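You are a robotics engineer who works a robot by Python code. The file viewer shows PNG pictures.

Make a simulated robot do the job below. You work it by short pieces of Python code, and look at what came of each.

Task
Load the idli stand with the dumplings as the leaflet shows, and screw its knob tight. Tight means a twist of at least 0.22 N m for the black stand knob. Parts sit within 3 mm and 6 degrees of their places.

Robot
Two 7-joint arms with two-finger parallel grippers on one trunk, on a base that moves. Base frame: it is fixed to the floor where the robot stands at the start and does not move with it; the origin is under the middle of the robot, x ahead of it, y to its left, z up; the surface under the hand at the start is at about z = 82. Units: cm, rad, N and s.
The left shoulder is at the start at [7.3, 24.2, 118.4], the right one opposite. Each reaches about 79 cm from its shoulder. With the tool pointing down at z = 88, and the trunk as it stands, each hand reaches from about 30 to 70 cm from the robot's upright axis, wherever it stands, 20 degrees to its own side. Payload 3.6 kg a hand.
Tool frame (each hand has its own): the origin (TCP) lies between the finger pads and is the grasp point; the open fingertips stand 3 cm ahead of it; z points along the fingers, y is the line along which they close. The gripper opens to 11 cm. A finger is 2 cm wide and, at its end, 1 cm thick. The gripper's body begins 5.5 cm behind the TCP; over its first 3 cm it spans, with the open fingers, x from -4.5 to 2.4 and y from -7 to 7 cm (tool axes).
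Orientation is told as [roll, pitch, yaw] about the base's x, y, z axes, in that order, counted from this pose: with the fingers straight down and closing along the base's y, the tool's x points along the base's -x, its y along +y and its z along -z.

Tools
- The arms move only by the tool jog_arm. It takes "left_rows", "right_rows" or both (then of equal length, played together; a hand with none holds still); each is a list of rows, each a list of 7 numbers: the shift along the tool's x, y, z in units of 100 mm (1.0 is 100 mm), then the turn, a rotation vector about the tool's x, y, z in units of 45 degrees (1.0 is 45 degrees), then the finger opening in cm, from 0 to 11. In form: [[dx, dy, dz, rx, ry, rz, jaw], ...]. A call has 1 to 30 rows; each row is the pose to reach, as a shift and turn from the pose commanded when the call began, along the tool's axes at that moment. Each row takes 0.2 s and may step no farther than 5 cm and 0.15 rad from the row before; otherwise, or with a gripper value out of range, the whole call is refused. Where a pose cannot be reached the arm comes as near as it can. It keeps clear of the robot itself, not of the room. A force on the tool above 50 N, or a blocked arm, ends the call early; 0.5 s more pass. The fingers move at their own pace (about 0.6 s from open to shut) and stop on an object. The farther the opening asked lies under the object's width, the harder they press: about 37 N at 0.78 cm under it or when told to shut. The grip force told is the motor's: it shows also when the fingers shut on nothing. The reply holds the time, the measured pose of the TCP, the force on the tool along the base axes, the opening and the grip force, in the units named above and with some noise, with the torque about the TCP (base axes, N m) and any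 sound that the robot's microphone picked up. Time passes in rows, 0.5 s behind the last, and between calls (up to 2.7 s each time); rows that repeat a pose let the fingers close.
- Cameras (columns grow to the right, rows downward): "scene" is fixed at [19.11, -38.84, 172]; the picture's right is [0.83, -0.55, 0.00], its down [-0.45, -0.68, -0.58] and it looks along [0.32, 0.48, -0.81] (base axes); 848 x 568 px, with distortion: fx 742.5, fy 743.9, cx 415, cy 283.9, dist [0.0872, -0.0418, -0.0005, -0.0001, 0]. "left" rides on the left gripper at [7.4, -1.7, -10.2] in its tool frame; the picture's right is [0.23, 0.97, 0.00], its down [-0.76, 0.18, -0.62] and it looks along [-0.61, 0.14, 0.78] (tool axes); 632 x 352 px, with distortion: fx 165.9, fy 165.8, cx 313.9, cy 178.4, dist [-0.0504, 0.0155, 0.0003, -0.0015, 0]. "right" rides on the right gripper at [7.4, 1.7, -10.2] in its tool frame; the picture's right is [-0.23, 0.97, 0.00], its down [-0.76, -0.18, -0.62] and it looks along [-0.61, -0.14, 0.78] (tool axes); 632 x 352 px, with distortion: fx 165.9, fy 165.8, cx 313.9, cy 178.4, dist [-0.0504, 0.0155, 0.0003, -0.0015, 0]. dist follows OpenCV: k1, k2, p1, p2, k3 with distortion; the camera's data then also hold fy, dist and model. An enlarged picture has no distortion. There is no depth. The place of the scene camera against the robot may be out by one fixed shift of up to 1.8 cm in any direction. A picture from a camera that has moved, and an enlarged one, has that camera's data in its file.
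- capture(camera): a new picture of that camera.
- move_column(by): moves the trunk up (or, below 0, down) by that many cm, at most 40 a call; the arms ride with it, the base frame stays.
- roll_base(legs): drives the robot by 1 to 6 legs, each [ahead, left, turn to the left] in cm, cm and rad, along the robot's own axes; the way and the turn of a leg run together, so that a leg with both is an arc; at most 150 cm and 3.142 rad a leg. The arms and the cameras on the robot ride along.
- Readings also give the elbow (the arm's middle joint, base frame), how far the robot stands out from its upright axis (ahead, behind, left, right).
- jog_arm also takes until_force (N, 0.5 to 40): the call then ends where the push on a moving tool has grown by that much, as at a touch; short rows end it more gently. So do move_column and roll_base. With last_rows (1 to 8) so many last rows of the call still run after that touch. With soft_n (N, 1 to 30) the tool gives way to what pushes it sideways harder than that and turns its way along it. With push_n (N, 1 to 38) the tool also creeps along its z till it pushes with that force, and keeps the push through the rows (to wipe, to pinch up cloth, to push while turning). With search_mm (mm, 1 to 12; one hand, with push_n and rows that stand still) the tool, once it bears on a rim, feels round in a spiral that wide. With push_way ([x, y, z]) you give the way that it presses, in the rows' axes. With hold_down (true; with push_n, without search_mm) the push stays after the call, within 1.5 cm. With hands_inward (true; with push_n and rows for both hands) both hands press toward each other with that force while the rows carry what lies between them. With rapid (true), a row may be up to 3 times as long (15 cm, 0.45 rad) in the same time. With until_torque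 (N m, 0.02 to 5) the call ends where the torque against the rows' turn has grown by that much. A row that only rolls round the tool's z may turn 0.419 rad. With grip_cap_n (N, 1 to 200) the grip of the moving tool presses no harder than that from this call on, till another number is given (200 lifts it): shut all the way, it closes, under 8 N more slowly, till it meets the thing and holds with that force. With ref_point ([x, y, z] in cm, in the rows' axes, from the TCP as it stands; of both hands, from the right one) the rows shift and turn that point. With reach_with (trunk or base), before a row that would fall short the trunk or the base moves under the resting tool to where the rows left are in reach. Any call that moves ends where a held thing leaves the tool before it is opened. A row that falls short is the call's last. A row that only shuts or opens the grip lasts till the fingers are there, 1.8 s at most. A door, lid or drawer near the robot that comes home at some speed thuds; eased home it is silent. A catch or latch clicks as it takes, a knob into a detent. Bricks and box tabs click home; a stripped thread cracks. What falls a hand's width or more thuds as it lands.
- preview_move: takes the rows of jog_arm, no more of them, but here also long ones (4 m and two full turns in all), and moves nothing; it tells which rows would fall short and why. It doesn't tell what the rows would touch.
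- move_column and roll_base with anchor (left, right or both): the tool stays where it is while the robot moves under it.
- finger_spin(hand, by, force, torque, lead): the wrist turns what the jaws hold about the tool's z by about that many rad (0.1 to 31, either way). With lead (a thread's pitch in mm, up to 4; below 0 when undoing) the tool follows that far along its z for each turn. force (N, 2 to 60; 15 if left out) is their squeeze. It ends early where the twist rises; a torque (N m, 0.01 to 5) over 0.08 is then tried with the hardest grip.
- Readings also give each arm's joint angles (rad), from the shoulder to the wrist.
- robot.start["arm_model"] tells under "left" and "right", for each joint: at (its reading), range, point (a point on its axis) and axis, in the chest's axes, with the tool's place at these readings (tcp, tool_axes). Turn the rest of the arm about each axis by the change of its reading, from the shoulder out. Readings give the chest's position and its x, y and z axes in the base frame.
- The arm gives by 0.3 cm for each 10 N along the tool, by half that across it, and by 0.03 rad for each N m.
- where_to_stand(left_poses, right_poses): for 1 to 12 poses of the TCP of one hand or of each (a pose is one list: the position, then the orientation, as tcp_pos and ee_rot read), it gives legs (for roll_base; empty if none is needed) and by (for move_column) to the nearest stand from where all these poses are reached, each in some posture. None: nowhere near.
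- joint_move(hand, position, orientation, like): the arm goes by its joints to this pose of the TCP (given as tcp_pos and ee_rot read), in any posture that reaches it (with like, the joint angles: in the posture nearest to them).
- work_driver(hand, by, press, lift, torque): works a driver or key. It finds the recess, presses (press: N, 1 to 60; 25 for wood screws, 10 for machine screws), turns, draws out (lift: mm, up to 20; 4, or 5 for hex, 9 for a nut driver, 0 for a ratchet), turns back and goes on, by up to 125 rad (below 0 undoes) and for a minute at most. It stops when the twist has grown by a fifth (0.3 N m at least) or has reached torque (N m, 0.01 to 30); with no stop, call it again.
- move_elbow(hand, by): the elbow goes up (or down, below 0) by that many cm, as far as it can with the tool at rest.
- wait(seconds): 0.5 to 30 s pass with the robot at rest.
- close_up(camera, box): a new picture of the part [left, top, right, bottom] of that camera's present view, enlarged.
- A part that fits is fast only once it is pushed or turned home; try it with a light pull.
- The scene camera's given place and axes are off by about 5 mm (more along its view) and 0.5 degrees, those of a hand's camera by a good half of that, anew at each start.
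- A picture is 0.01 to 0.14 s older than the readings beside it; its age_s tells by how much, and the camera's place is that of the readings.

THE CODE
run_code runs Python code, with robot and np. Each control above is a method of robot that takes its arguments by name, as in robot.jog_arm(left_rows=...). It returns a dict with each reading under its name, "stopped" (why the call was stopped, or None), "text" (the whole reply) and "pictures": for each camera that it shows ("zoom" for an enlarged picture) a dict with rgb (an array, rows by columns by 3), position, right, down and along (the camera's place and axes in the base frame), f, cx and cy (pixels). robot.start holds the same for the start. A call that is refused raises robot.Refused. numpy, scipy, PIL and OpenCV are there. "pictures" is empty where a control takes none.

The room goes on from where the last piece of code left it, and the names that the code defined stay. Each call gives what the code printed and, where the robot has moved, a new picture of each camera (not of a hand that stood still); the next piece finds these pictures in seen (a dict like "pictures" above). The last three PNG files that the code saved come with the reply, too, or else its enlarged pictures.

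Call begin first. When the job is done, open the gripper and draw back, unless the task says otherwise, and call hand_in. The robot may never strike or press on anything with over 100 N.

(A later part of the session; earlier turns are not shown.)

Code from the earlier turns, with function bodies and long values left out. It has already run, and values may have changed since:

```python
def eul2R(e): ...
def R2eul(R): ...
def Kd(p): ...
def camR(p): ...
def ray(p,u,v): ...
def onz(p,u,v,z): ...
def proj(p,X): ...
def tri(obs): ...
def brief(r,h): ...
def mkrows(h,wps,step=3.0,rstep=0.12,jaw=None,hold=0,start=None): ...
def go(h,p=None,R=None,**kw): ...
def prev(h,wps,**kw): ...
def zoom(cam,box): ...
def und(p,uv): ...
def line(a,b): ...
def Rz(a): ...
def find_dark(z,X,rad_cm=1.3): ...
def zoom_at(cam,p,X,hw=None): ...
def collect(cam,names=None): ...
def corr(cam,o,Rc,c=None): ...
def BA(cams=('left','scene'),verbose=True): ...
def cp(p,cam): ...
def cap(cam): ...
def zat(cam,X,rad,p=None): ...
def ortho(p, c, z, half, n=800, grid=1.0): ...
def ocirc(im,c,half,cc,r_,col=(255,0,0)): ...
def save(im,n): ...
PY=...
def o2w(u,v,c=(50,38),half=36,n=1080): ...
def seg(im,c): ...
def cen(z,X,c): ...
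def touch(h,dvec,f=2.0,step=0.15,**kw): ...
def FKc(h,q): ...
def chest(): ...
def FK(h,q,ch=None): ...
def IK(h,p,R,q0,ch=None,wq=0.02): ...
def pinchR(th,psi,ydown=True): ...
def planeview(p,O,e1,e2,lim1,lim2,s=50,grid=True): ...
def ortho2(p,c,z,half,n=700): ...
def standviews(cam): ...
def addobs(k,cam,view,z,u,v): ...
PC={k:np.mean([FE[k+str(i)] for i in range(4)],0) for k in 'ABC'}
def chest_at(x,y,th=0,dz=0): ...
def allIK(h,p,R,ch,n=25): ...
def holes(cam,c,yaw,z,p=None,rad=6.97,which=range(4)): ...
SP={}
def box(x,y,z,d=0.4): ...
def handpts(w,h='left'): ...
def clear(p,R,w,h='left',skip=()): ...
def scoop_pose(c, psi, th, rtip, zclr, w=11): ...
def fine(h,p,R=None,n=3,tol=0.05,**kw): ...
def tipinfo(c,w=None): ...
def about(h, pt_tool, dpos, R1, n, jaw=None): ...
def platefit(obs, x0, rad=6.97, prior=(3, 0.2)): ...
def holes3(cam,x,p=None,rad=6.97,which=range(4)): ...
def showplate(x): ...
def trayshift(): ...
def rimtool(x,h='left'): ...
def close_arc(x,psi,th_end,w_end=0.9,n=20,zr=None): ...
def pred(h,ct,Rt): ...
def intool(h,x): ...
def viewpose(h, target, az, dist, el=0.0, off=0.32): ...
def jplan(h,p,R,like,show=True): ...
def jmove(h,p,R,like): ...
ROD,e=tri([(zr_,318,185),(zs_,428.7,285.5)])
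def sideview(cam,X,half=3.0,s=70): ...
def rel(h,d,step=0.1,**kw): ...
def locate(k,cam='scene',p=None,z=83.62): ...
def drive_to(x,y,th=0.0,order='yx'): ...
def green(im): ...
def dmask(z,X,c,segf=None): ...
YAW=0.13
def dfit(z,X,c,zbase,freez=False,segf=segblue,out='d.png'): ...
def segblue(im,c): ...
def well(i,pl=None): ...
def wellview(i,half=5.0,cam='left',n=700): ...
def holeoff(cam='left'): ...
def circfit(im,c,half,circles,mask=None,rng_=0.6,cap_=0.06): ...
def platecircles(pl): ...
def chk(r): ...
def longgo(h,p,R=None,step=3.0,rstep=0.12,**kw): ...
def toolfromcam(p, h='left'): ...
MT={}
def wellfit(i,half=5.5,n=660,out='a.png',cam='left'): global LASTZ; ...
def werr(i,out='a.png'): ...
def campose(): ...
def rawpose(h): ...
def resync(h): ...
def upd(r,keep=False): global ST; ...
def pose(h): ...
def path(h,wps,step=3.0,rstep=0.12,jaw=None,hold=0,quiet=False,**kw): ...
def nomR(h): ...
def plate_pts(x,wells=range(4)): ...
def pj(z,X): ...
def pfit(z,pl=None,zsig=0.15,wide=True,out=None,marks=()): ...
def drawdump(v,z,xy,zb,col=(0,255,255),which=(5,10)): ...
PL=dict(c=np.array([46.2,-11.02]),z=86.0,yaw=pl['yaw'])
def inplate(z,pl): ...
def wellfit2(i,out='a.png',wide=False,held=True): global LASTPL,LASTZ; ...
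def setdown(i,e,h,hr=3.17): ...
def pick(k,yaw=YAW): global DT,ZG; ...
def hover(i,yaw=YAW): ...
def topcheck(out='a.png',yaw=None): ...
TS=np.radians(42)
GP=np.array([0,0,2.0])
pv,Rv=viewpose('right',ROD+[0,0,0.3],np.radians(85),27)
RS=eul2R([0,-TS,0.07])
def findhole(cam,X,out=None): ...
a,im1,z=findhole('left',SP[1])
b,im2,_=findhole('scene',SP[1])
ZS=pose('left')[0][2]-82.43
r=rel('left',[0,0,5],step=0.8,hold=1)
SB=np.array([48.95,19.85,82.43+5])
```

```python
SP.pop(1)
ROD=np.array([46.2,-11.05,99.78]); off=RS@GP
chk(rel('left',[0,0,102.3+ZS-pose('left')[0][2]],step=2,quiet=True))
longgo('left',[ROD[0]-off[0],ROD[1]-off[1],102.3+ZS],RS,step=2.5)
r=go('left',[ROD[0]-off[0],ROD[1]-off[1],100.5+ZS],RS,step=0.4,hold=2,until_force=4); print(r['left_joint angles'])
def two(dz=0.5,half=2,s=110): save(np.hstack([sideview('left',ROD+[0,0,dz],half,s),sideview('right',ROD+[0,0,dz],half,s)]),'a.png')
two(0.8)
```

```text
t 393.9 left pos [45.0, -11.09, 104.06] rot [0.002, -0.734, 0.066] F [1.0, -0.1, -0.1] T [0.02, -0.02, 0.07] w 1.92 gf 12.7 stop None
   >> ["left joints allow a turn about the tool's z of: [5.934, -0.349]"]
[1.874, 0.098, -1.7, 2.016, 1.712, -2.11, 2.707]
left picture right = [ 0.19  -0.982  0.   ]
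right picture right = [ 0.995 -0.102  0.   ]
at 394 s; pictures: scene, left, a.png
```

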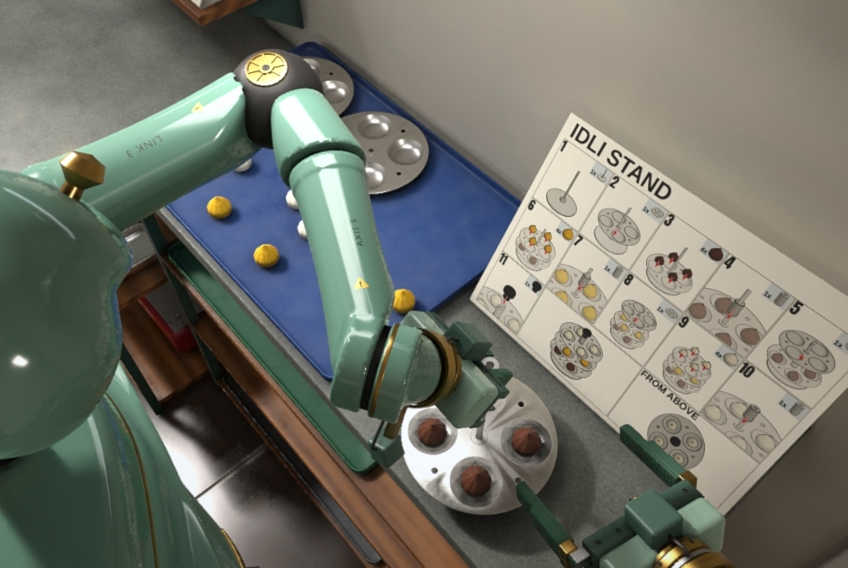

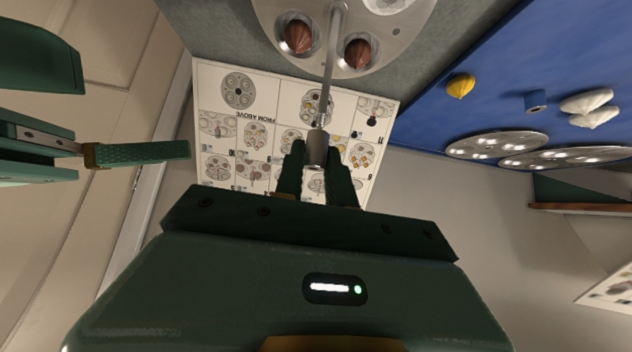

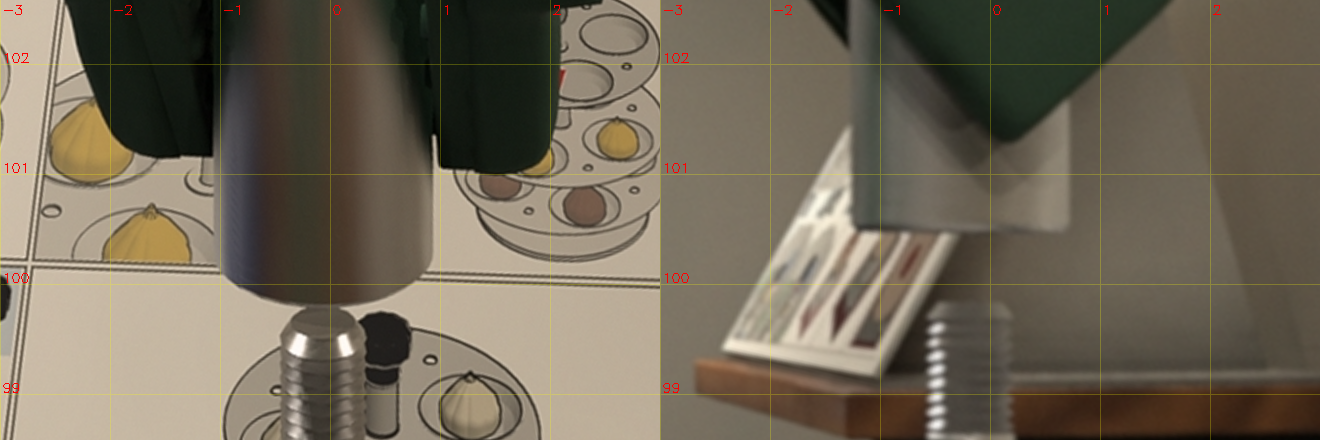

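```python
r=rel('left',[0.08,0.01,-0.45],step=0.1,until_force=3.5,hold=1,quiet=True)
two(0.6); import shutil; shutil.copy('a.png','b.png')
r=rel('left',[0,0,-2.0],step=0.08,until_force=3.5,hold=1)
two(-0.5)
```

```text
left picture right = [ 0.197 -0.98   0.   ]
right picture right = [ 0.995 -0.102  0.   ]
t 399.6 left pos [45.11, -11.2, 102.03] rot [0.001, -0.732, 0.066] F [-0.4, -0.6, -0.3] T [0.01, 0.01, 0.02] w 1.92 gf 13.4 stop stopped in row 19 (left hand): the force on the tool changed by as much as was asked; the commanded pose now lies on the row's line, as far along as the tool got
   >> ["left joints allow a turn about the tool's z of: [5.76, -0.175]", "stopped in row 19 (left hand): the force on the tool changed by as much as was asked; the commanded pose now lies on the row's line, as far along as the tool got"]
left picture right = [ 0.189 -0.982  0.   ]
right picture right = [ 0.995 -0.102  0.   ]
at 400 s; pictures: scene, left, b.png, a.png
```

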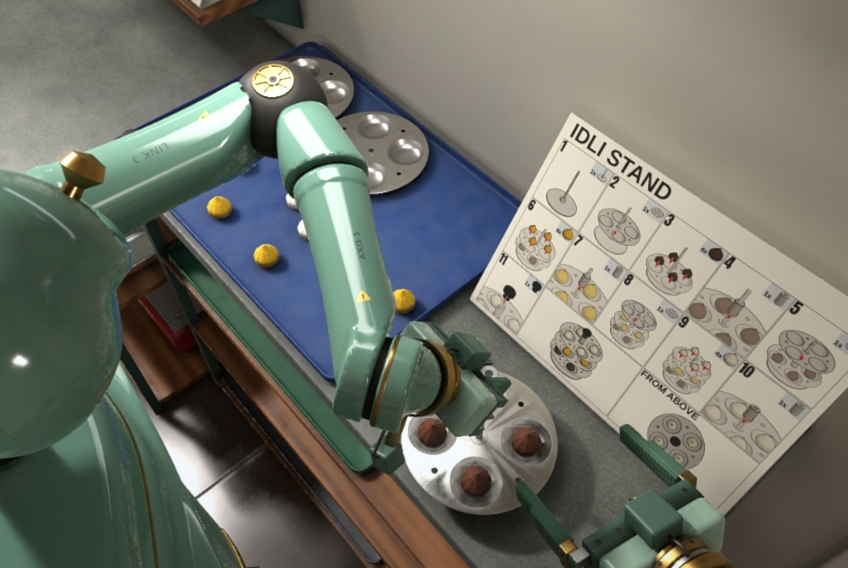

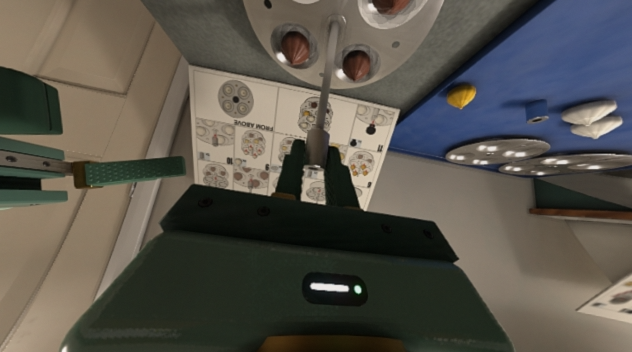

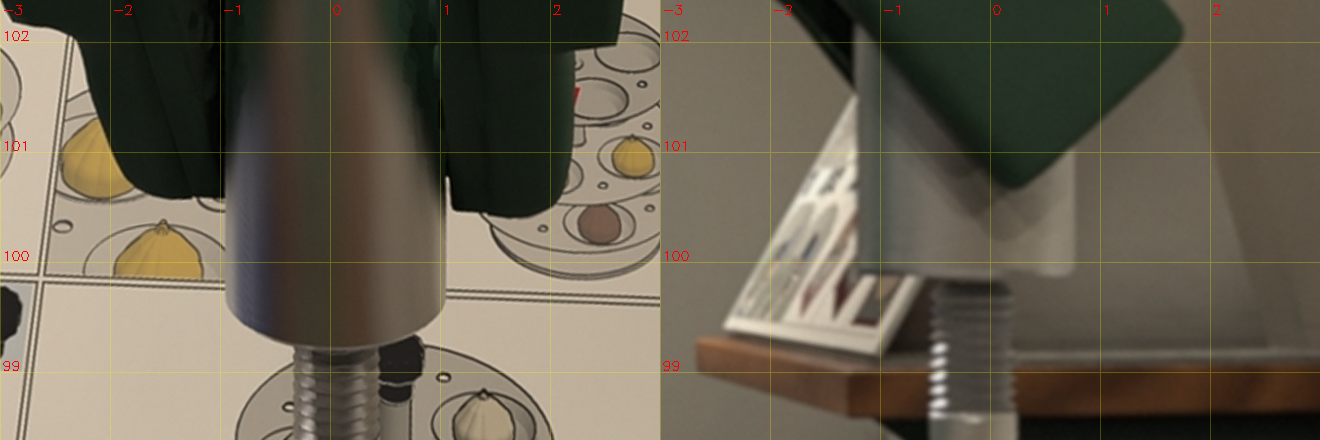

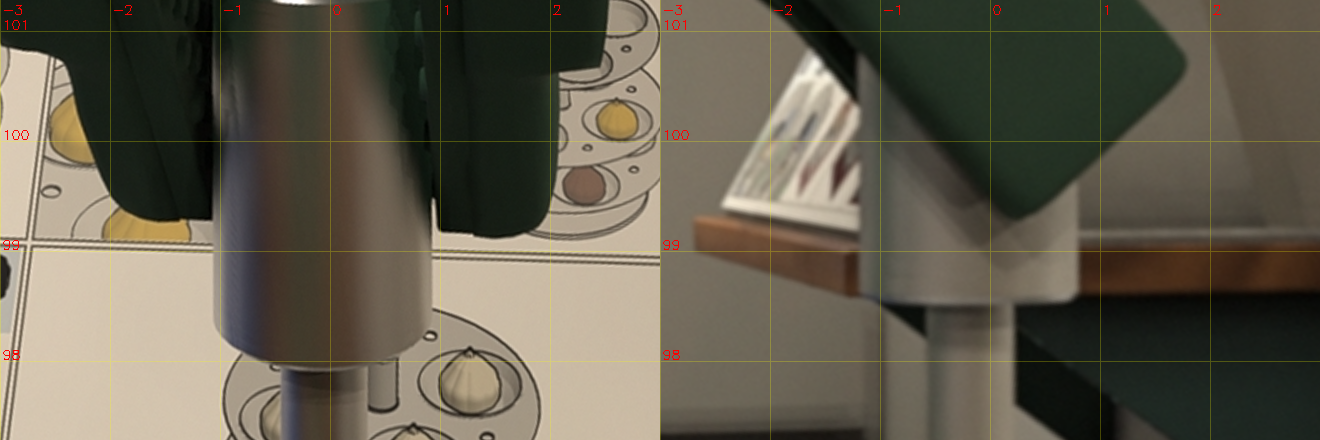

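```python
for i in range(4):
    z=pose('left')[0][2]
    if z<90.7: break
    r=rel('left',[0,0,max(-4.0,90.4-z)],step=0.25,until_force=5)
    if r['stopped'] or 'out of reach' in r['text']: break
print(r['left_joint angles'])
```

```text
t 403.2 left pos [44.97, -11.14, 98.23] rot [-0.001, -0.735, 0.066] F [0.9, 0.1, -0.1] T [0.02, 0.0, -0.01] w 1.92 gf 12.9 stop None
   >> ["left joints allow a turn about the tool's z of: [5.585, -0.175]"]
t 406.7 left pos [45.17, -11.21, 94.36] rot [-0.001, -0.735, 0.066] F [-2.0, 0.6, -0.5] T [0.01, 0.02, -0.02] w 1.92 gf 12.5 stop None
   >> ["left joints allow a turn about the tool's z of: [5.76, -0.349]"]
t 410.5 left pos [45.01, -11.3, 90.58] rot [0.0, -0.735, 0.066] F [0.5, 1.6, 0.4] T [0.02, 0.02, 0.01] w 1.92 gf 13.0 stop None
   >> ["left joints allow a turn about the tool's z of: [5.934, -1.396]"]
[1.593, 0.061, -1.909, 1.908, 1.316, -1.983, 2.709]
at 410 s; pictures: scene, left
```

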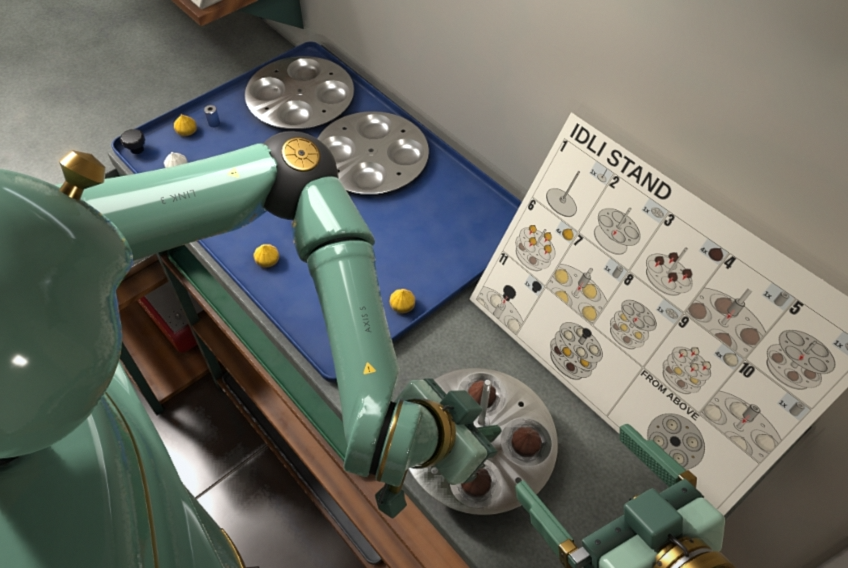

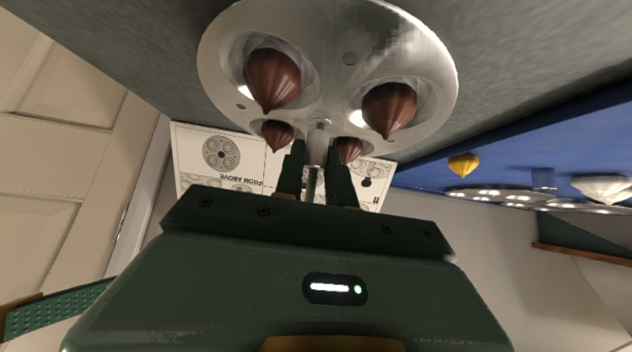

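```python
r=rel('left',[0,0,-1.1],step=0.06,until_force=3.0)
save(sideview('left',[ROD[0],ROD[1],87],2,110),'a.png')
r=go('left',None,None,jaw=2.7,hold=3)
p,R=pose('left'); r=go('left',p-R[:,2]*7+[0,0,1.5],None,step=0.6,until_force=4)
save(sideview('left',[ROD[0],ROD[1],87.5],3,80),'b.png')
```

```text
t 414.5 left pos [45.03, -11.14, 89.71] rot [0.0, -0.735, 0.068] F [0.5, -0.3, 1.9] T [-0.04, -0.02, -0.01] w 1.92 gf 13.8 stop stopped in row 18 (left hand): the force on the tool changed by as much as was asked; the commanded pose now lies on the row's line, as far along as the tool got
   >> ["left joints allow a turn about the tool's z of: [5.934, -1.396]", "stopped in row 18 (left hand): the force on the tool changed by as much as was asked; the commanded pose now lies on the row's line, as far along as the tool got"]
left picture right = [ 0.186 -0.983  0.   ]
t 415.4 left pos [45.03, -11.11, 89.69] rot [0.002, -0.734, 0.065] F [0.8, 1.1, -0.1] T [0.01, -0.04, 0.01] w 2.73 gf 0.1 stop None
   >> ["left joints allow a turn about the tool's z of: [5.934, -1.396]"]
t 419.1 left pos [40.56, -11.35, 96.13] rot [0.002, -0.734, 0.065] F [-0.1, 0.3, 0.1] T [0.0, 0.01, -0.02] w 2.73 gf 0.1 stop None
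   >> ["left joints allow a turn about the tool's z of: [5.934, 0.0]"]
left picture right = [ 0.161 -0.987  0.   ]
at 419 s; pictures: scene, left, a.png, b.png
```

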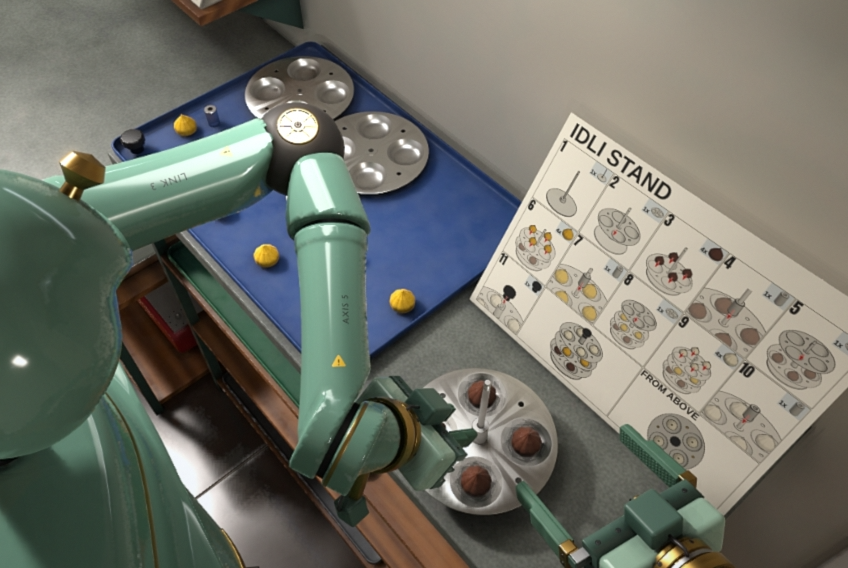

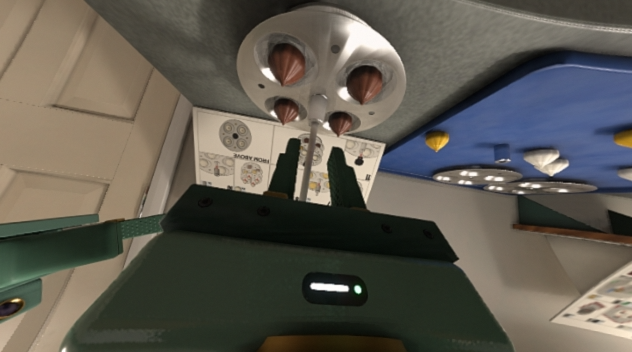

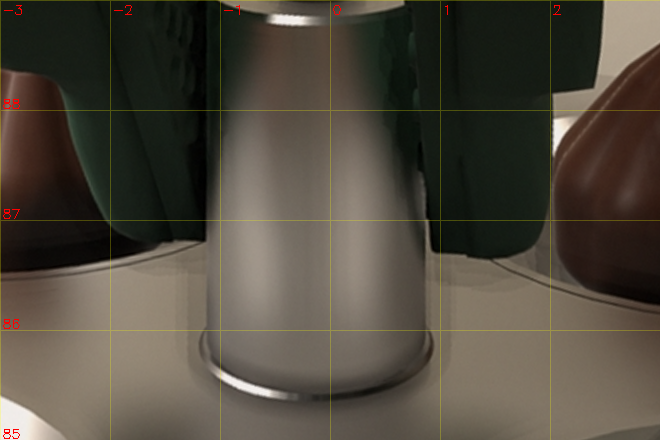

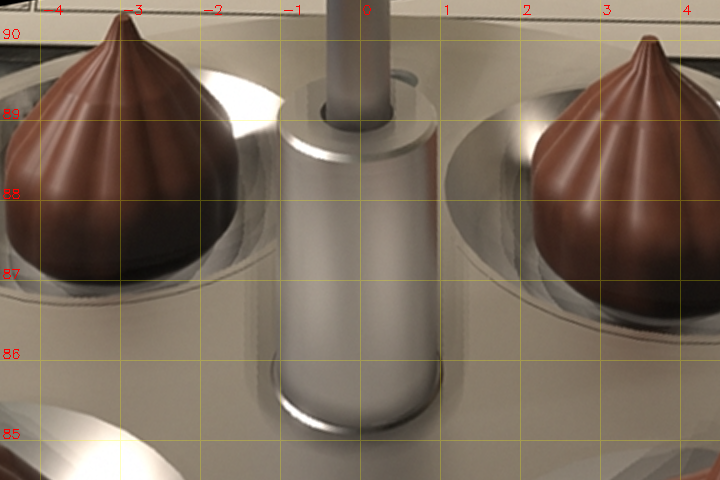

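```python
r=path('left',[([39,-6,102],None),([44,15,104],None)],step=2.5)
r=upd(robot.roll_base(legs=[[-6,6,0]],anchor='right')); resync('left'); resync('right'); print(r['robot x, y, heading'],r['stopped'],r['left_tcp_pos'],r['right_tcp_pos'])
XB=np.r_[PC['B']+[0.2,0.1,0],0,0,PY['B']]
psi=np.radians(14)
p55,R55=scoop_pose(XB,psi,np.radians(55),9.9,0.5); print(clear(*scoop_pose(XB,psi,np.radians(55),9.9,0.0),11))
Rpl=pinchR(0,np.radians(-34),False); tp_=np.r_[ROD[:2],0]-Rpl@np.array([0,0,9.6])
prev('left',[(p55+[-3,-1,10],R55),(p55,R55),([56,38,91],pinchR(0.43,psi,False)),([48,30,104],pinchR(0,0,False)),(tp_+[0,0,104],Rpl),(tp_+[0,0,90.4],Rpl),(tp_+[-4.2,2.8,90.4],Rpl)])
```

```text
t 421.3 left pos [41.5, 4.47, 102.91] rot [0.002, -0.734, 0.065] F [-0.3, 0.3, 1.1] T [0.0, 0.02, 0.01] w 2.73 gf 0.0 stop None
   >> ['left hand out of reach, approached as far as the arm can: row 9 (row 9: joint 4 at its end (1 is at the shoulder); short by 1.1 cm and 0.0 rad)', "left joints allow a turn about the tool's z of: [5.585, -0.349]"]
[-5.44, -2.07, -0.005] None [35.31, 10.74, 102.93] [46.16, -26.08, 103.72]
({'W2': 0.65}, 82.41)
every row is in reach
at 424 s; pictures: scene, right, left
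```

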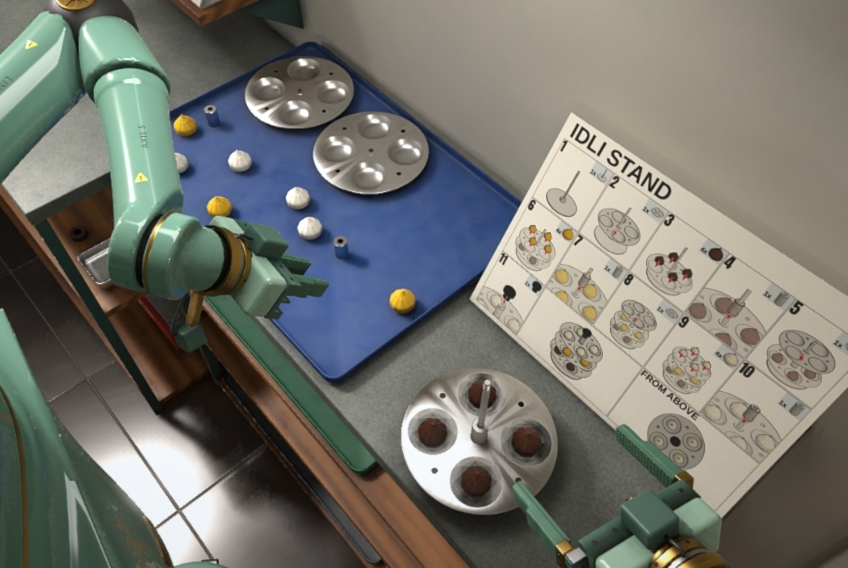

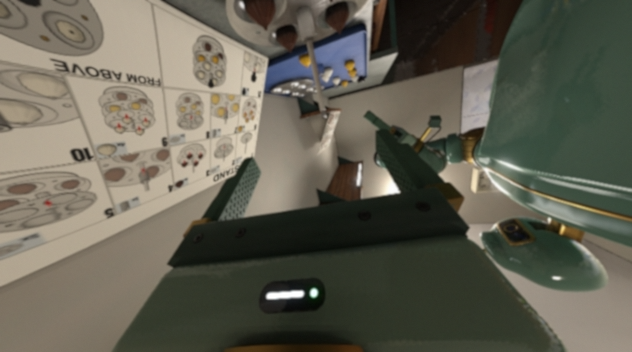

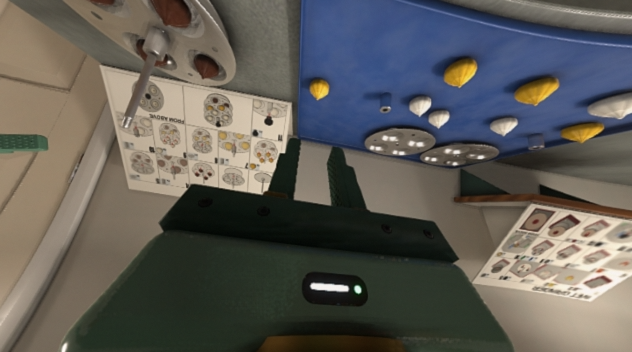

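```python
th=np.radians(58)
p55,R55=scoop_pose(XB,psi,th,9.8,5.0)
r=go('left',[48,26,104],None,quiet=True)
longgo('left',p55+[0,0,6],R55,jaw=11)
r=go('left',p55,R55,step=1.2,hold=2); print(r['left_joint angles'],r['left_elbow'])
ob=holes3('left',XB); XB,e=platefit(ob,XB,prior=(np.array([1,1,0.08]),np.array([0.005,0.005,0.2]))); print(len(ob),e); showplate(XB)
print(clear(*scoop_pose(XB,psi,th,9.8,0.0),11))
```

```text
t 430.8 left pos [56.22, 38.58, 93.3] rot [0.558, -0.001, -1.325] F [0.2, -0.5, 0.2] T [0.02, 0.01, 0.01] w 11.03 gf 0.0 stop None
   >> ["left joints allow a turn about the tool's z of: [2.618, -3.316]"]
[1.562, 1.028, -1.616, 1.51, 1.381, -1.171, -0.342] [19.93, 46.9, 115.05]
4 0.004061133093563897
centre [62.717 40.27  83.701] euler deg [-0.005 -0.011  7.383]
({'W2': 0.82}, 82.41)
at 431 s; pictures: scene, left, 753_zoom.png, 754_zoom.png, 755_zoom.png
```

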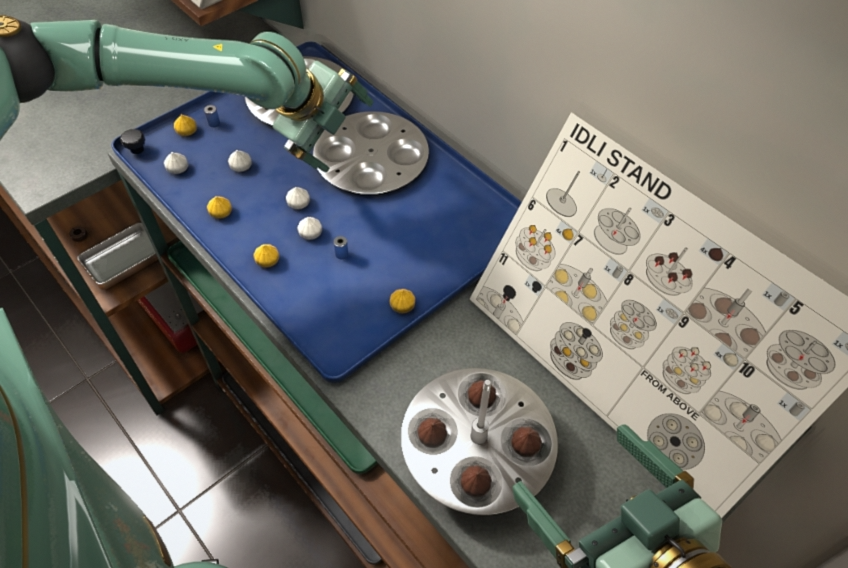

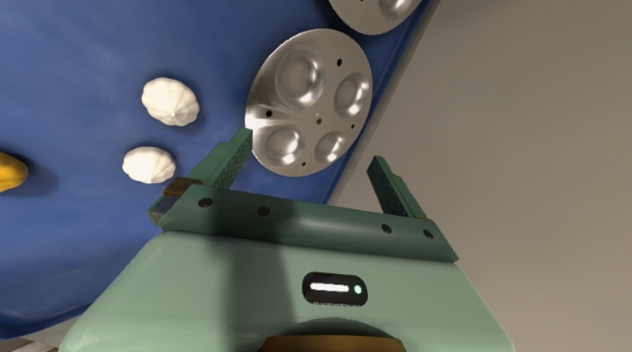

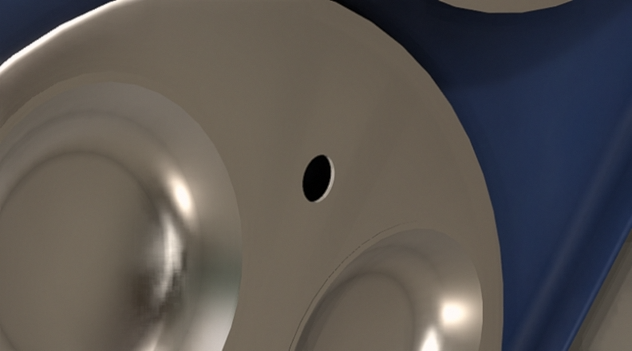

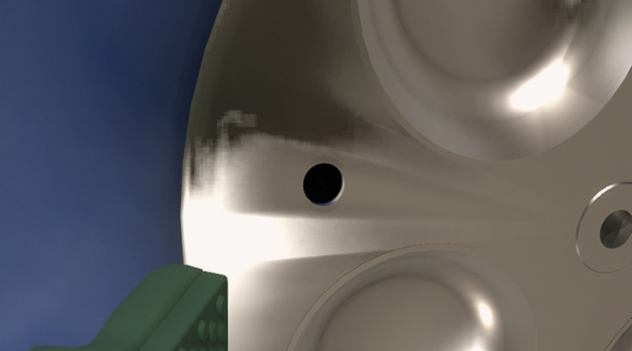

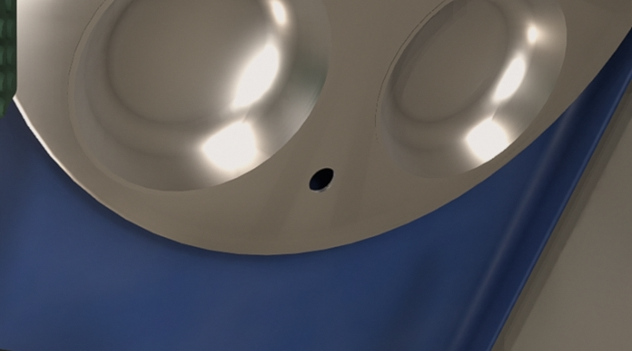

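```python
u=np.array([np.cos(psi),np.sin(psi),0])
p,R=scoop_pose(XB,psi,th,9.8,0.5); r=go('left',p,R,step=0.6,until_force=4,quiet=True)
r=touch('left',[0,0,-0.9],f=2.5,step=0.05); tipinfo(XB[:3])
r=touch('left',u*0.3+np.array([0,0,0.07]),f=7,step=0.1)
r=touch('left',u*1.2,f=4,step=0.08); top=tipinfo(XB[:3])
XP=XB+np.r_[u*0.85,0,0,0]
ob=holes3('left',XP); XP,e=platefit(ob,XP,prior=(np.array([1,1,0.08]),np.array([0.02,0.02,0.2]))); print(len(ob),e); showplate(XP); tipinfo(XP[:3]); trayshift()
```

```text
t 436.6 left pos [56.44, 38.66, 88.49] rot [0.555, 0.0, -1.327] F [0.5, -0.5, 0.3] T [0.0, 0.0, 0.0] w 11.03 gf 0.0 stop stopped in row 16 (left hand): the force on the tool changed by as much as was asked; the commanded pose now lies on the row's line, as far along as the tool got
   >> ["left joints allow a turn about the tool's z of: [2.618, -3.316]", "stopped in row 16 (left hand): the force on the tool changed by as much as was asked; the commanded pose now lies on the row's line, as far along as the tool got"]
tip top [53.425 37.91  83.034] r 9.59 bot z 82.52
t 437.7 left pos [56.64, 38.56, 88.57] rot [0.559, -0.001, -1.327] F [-0.4, 0.4, -0.1] T [-0.01, 0.03, -0.04] w 11.03 gf 0.1 stop None
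   >> ["left joints allow a turn about the tool's z of: [2.618, -3.316]"]
t 441.2 left pos [57.71, 38.86, 88.71] rot [0.555, 0.0, -1.328] F [-1.8, -0.8, -1.0] T [0.0, 0.09, 0.01] w 11.03 gf 0.2 stop None
   >> ["left joints allow a turn about the tool's z of: [2.618, -3.491]"]
tip top [54.803 38.174 83.15 ] r 8.19 bot z 82.64
4 0.002997725395991659
centre [63.554 40.45  83.645] euler deg [0.149 0.118 6.602]
tip top [54.803 38.174 83.15 ] r 9.04 bot z 82.64
[('Y1', array([50.46, 12.3 ])), ('W4', array([35.14, 55.43])), ('Y4', array([40.01, 62.68]))]
at 441 s; pictures: scene, left, 767_zoom.png, 768_zoom.png, 769_zoom.png
```

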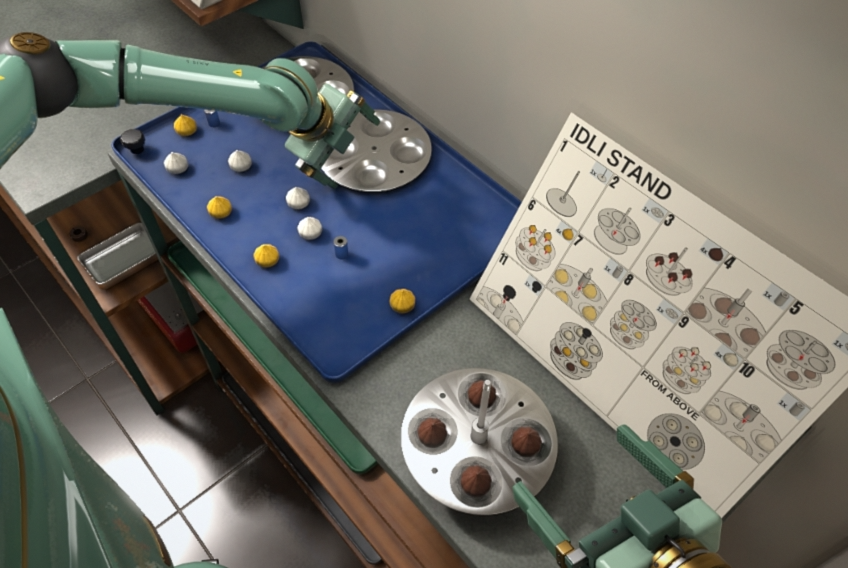

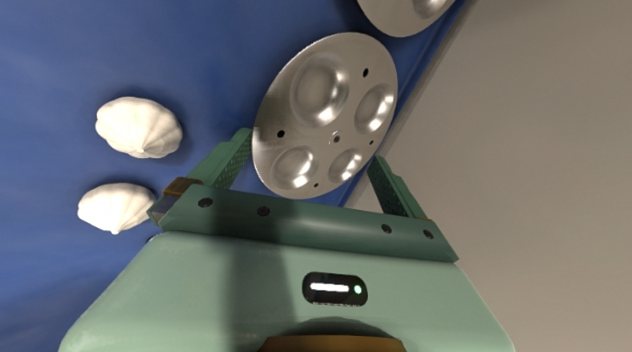

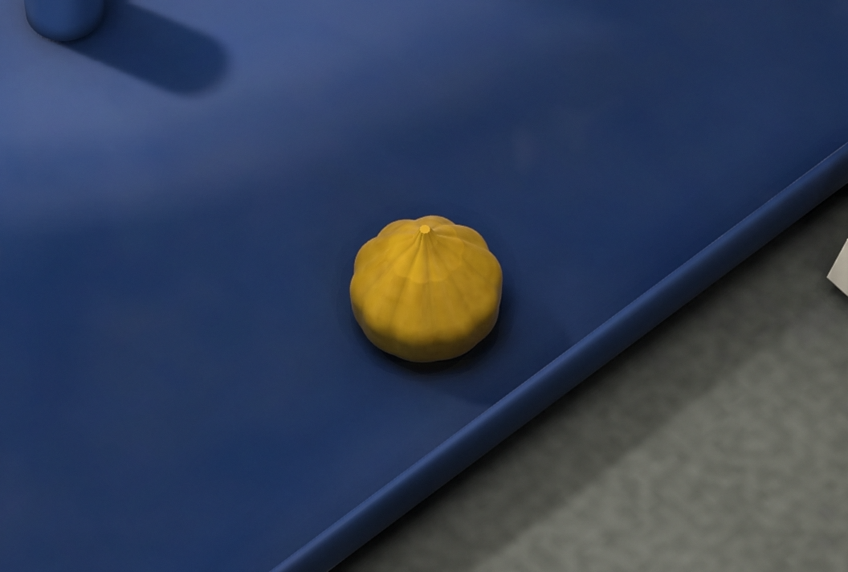

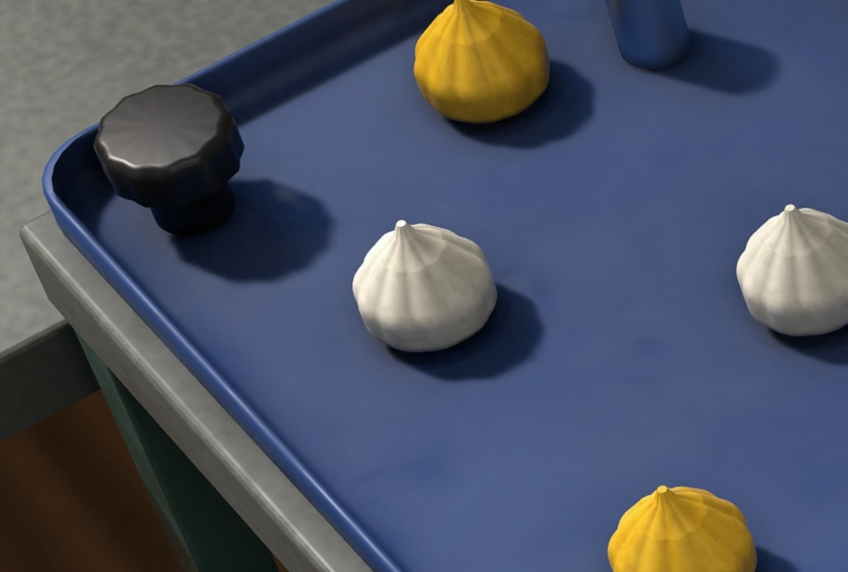

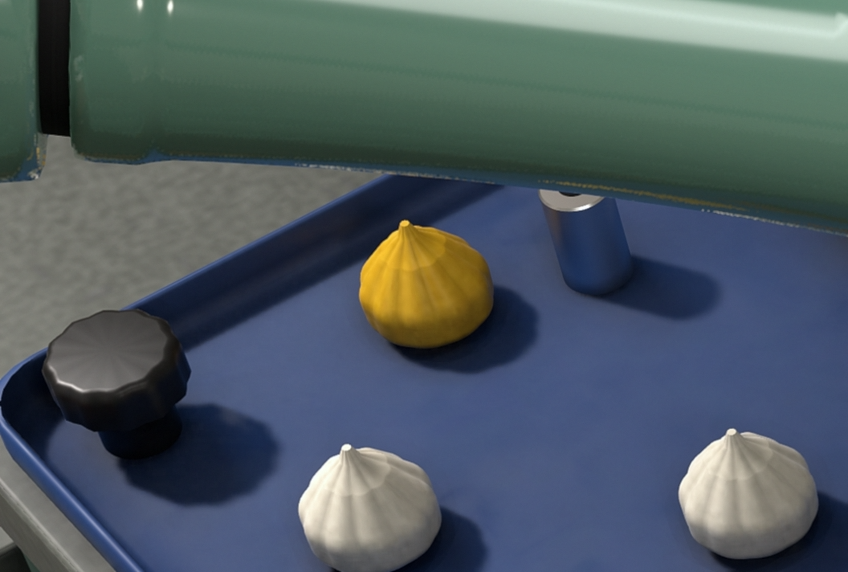

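```python
def refit(dx,prior=(1.0,0.15)):
    global XP
    XP=XP+np.array(dx); ob=holes3('left',XP)+holes3('scene',XP); XP,e=platefit(ob,XP,prior=prior); print(len(ob),round(e,3)); showplate(XP); return rimtool(XP)
r=touch('left',u*0.25+np.array([0,0,1.0]),f=7,step=0.1)
q=refit([0.1,0,0.5,0,0.06,0])
save(zat('left',tipinfo(XP[:3]),2.0)['rgb'],'a.png')
```

```text
t 443.7 left pos [57.72, 38.89, 89.43] rot [0.55, 0.0, -1.327] F [-4.6, -0.5, -0.2] T [-0.06, 0.22, 0.02] w 11.03 gf 0.3 stop None
   >> ["left joints allow a turn about the tool's z of: [2.618, -3.491]"]
8 0.201
centre [63.675 40.444 84.068] euler deg [-1.512  2.71   6.844]
rim in tool [-0.204 -5.609  2.429] centre in tool [0.065 2.117 7.776] normal in tool [ 0.02   0.569 -0.822]
tip top [54.953 38.209 84.109] r 9.0 bot z 83.6
at 444 s; pictures: scene, left, a.png
```

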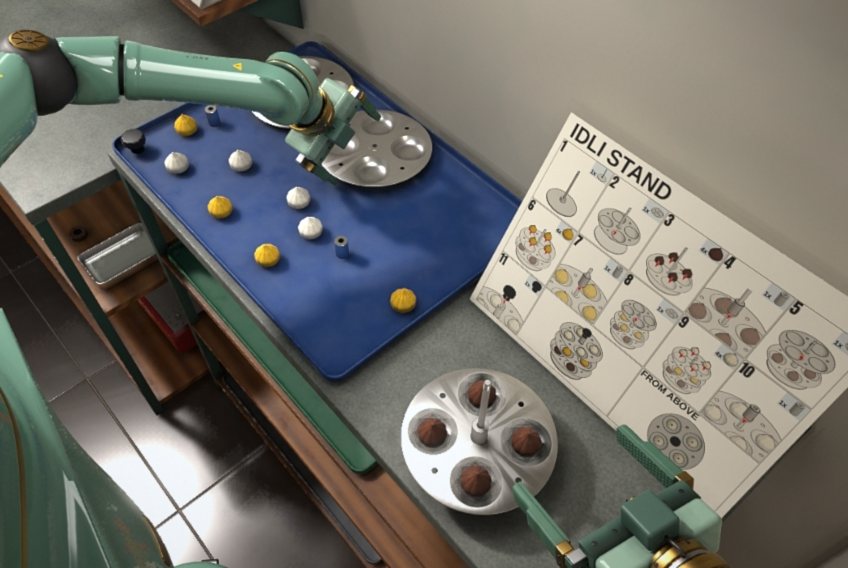

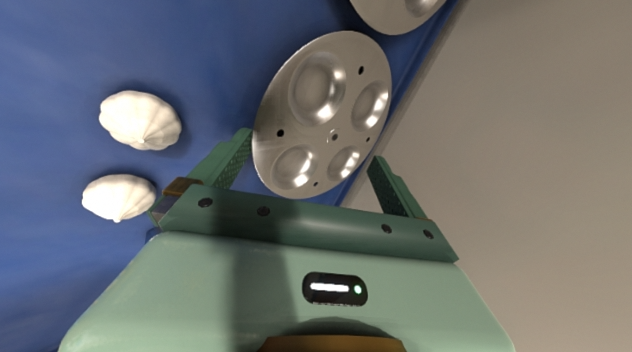

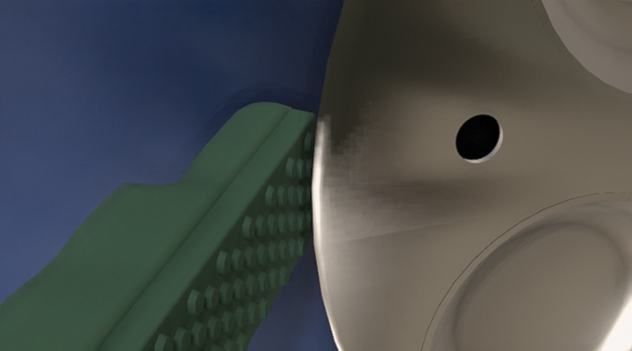

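```python
R1=pinchR(np.radians(22),psi,False)
w_=about('left',np.array([0,-5.5,2.65]),u*0.4+np.array([0,0,2.4]),R1,24)
print([clear(a,b,11) for a,b,c in w_[::6]+w_[-1:]])
r=path('left',w_,until_force=8)
q=refit([0.1,0.0,0.75,0.02,0.16,0])
save(zat('left',tipinfo(XP[:3]),2.0)['rgb'],'a.png'); trayshift()
```

```text
[({}, 83.67), ({}, 84.18), ({}, 84.71), ({'W2': 2.15}, 85.27), ({'W2': 1.75}, 85.76)]
t 448.9 left pos [54.81, 38.26, 92.83] rot [1.194, -0.001, -1.324] F [-0.3, -0.6, -0.9] T [0.02, 0.0, 0.0] w 11.03 gf 0.4 stop None
   >> ["left joints allow a turn about the tool's z of: [4.014, -4.887]"]
7 0.075
centre [63.92  40.595 84.943] euler deg [-0.011 13.075  6.499]
rim in tool [ 0.178 -5.31   2.433] centre in tool [ 0.122 -3.853 11.719] normal in tool [-0.03   0.987 -0.155]
tip top [55.5   38.365 86.653] r 8.71 bot z 85.75
[('Y1', array([50.6 , 12.32])), ('W4', array([32.64, 59.27]))]
at 449 s; pictures: scene, left, a.png
```

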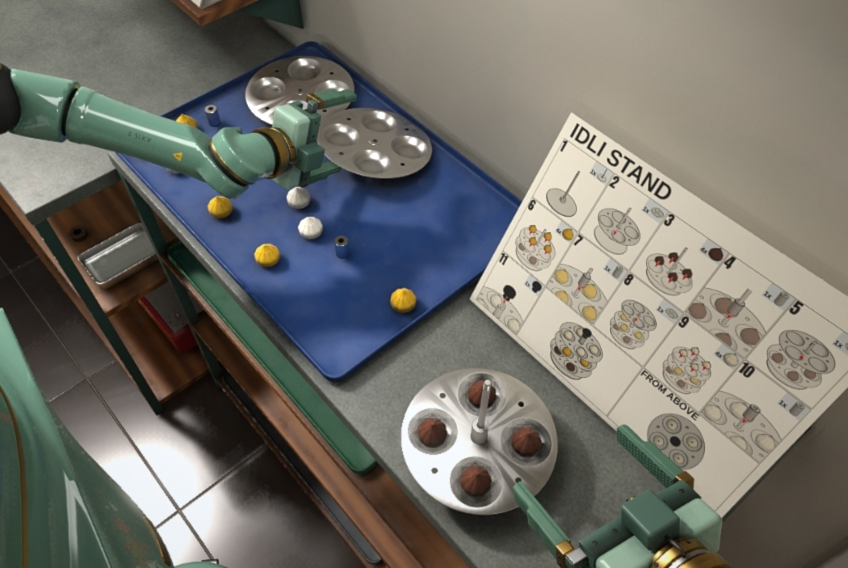

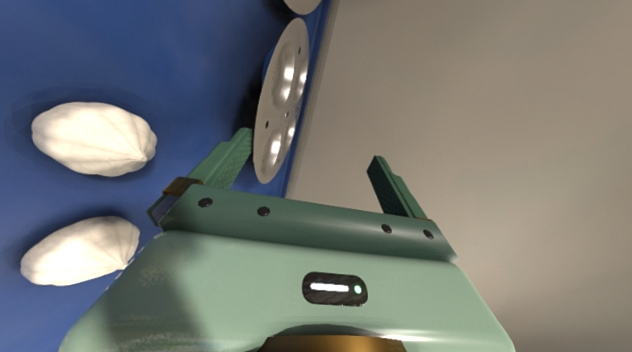

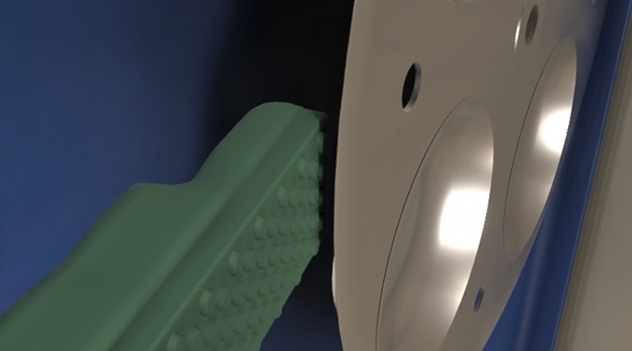

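```python
r=touch('left',u*1.85+np.array([0,0,-0.25]),f=5,step=0.1)
q=refit([0.05,0.0,0.2,0,0.03,0])
assert q[2]<1.0
w_=close_arc(XP,psi,np.radians(25))
r=path('left',w_,until_force=7,grip_cap_n=200)
XP=XP+np.array([0.45,0.0,1.6,0,0.18,0])
ob=holes3('scene',XP); XP,e=platefit(ob,XP,prior=(0.5,0.1)); print(len(ob),e); showplate(XP); rimtool(XP)
p,R=pose('left')
save(zat('left',p+R[:,2]*2,3.0)['rgb'],'a.png'); save(zat('scene',p+6*u,12.0)['rgb'],'b.png')
```

```text
t 452.9 left pos [56.5, 38.69, 92.64] rot [1.192, -0.001, -1.324] F [-1.0, 0.3, 0.3] T [-0.01, -0.01, 0.0] w 11.03 gf 0.2 stop None
   >> ["left joints allow a turn about the tool's z of: [4.014, -5.061]"]
6 0.027
centre [64.035 40.702 84.991] euler deg [ 0.351 14.611  7.019]
rim in tool [ 0.232 -5.424  0.708] centre in tool [ 0.181 -4.217 10.03 ] normal in tool [-0.037  0.991 -0.129]
rim in tool [ 0.232 -5.424  0.708] centre in tool [ 0.181 -4.217 10.03 ] normal in tool [-0.037  0.991 -0.129]
[({'W2': 2.31}, 85.64), ({}, 86.28), ({}, 86.92), ({}, 87.55), ({'W2': 2.49}, 88.17), ({'W2': 2.32}, 88.28)]
t 457.3 left pos [55.9, 38.57, 91.15] rot [1.143, 0.0, -1.324] F [0.2, 0.3, -0.1] T [0.02, 0.01, -0.05] w 0.89 gf 0.3 stop None
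   >> ["left joints allow a turn about the tool's z of: [4.014, -5.061]"]
2 0.005412560609244715
centre [64.303 40.526 86.628] euler deg [-1.575 23.668  5.823]
rim in tool [-0.065 -0.715  0.361] centre in tool [-0.067 -0.51   9.759] normal in tool [-0.03   0.999 -0.022]
at 457 s; pictures: scene, left, a.png, b.png
```

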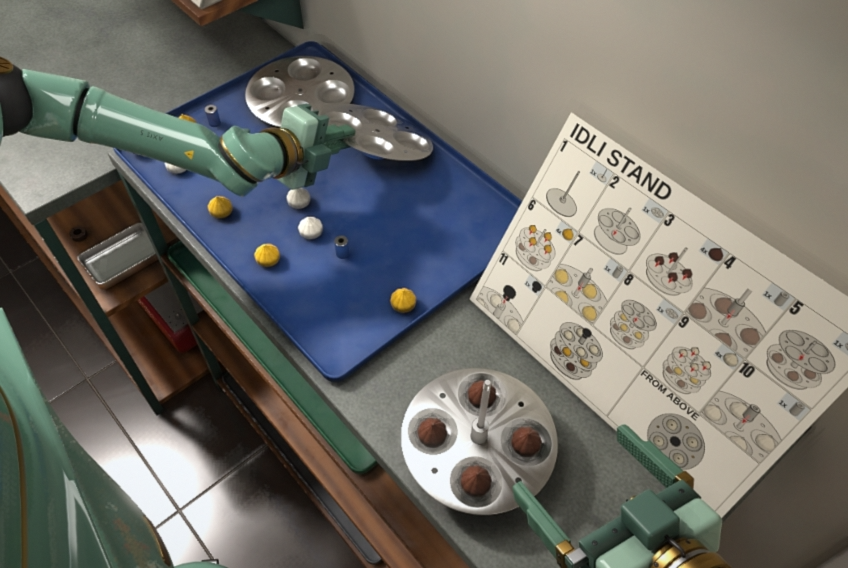

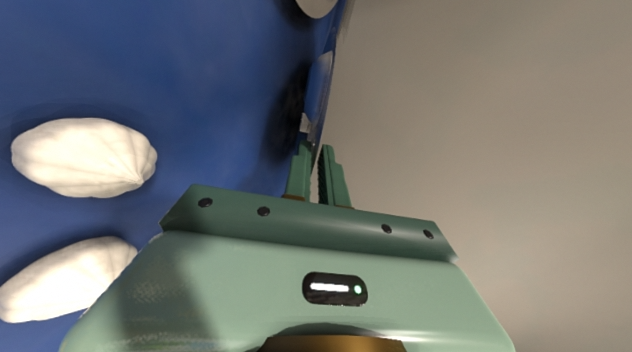

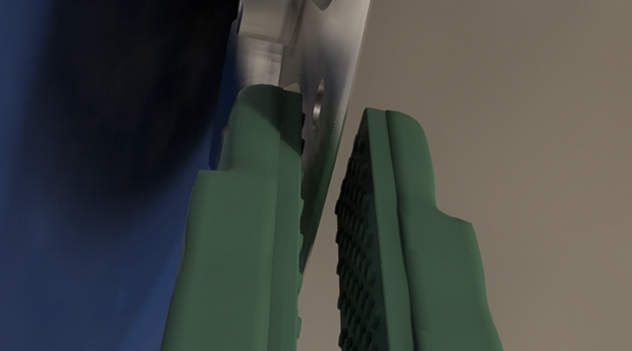

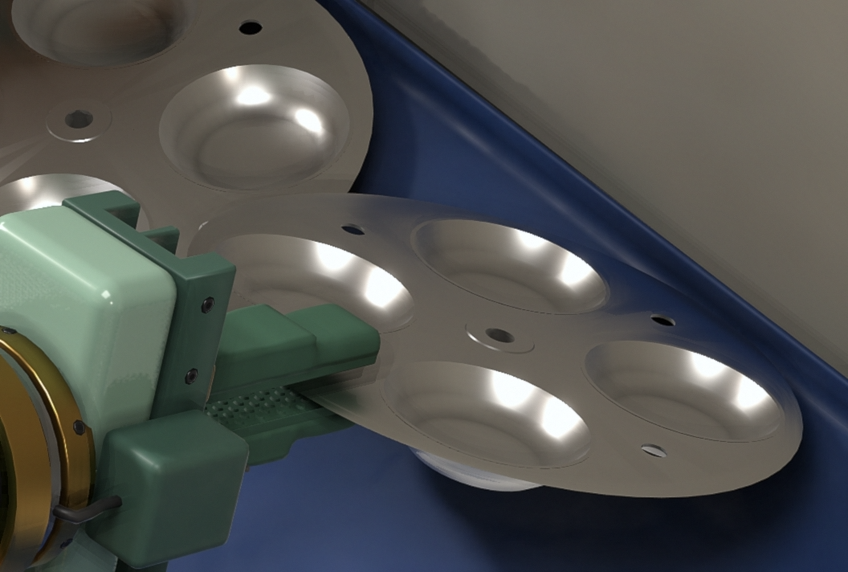

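```python
r=go('left',None,None,jaw=0,hold=3,grip_cap_n=200)
r=rel('left',np.array([0,0,2.5])-u*0.8,step=0.3,until_force=8)
assert r['left_grip_force']>30 and r['left_grip_width']>0.2
p,R=pose('left')
chk(path('left',[(p+[-1,0,5],None),([50,28,103],pinchR(0,0.0,False))],step=1.2,rstep=0.05))
p,R=pose('left'); c=p+R@[0,0,9.7]
zz=zat('scene',c,9); plh,sc,v=pfit(zz,dict(c=c[:2],z=p[2]+0.15,yaw=np.radians(-7.5)),zsig=0.03); print(plh,np.degrees(plh['yaw']),sc); save(v,'a.png')
CT=R.T@(np.r_[plh['c'],plh['z']]-p); DEL=plh['yaw']-np.arctan2(R[1,2],R[0,2]); print(CT,np.degrees(DEL))
zz=zat('scene',np.r_[PL['c'],86],9); p1,sc,v=pfit(zz,PL,zsig=0.03); print(p1,np.degrees(p1['yaw']),sc)
for i in range(4): drawdump(v,zz,well(i,p1),p1['z']-1.2)
save(v,'b.png')
```

```text
t 459.3 left pos [55.95, 38.5, 91.28] rot [1.123, -0.002, -1.325] F [-3.8, -1.0, -1.3] T [-0.06, 0.38, 0.03] w 0.26 gf 36.5 stop None
   >> ["left joints allow a turn about the tool's z of: [4.014, -5.061]"]
t 461.6 left pos [55.14, 38.31, 93.75] rot [1.132, -0.002, -1.325] F [0.4, 0.1, -1.5] T [-0.04, 0.14, 0.02] w 0.28 gf 36.9 stop None
   >> ["left joints allow a turn about the tool's z of: [3.84, -4.887]"]
t 465.1 left pos [49.79, 28.18, 103.02] rot [1.576, 0.002, -1.573] F [0.1, 0.1, -1.3] T [-0.01, 0.13, -0.01] w 0.28 gf 36.4 stop None
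   >> ["left joints allow a turn about the tool's z of: [4.014, -4.712]"]
{'c': array([59.805, 28.083]), 'z': np.float64(103.15872440113472), 'yaw': np.float64(-0.12526409907797653)} -7.177104201676642 366.33745944981484
[0.036 0.143 9.865] -7.151803004803573
{'c': array([ 46.235, -11.022]), 'z': np.float64(86.07312687056844), 'yaw': np.float64(0.06940775708245997)} 3.9767715462942044 522.8678661773026
at 465 s; pictures: scene, left, a.png, b.png
```

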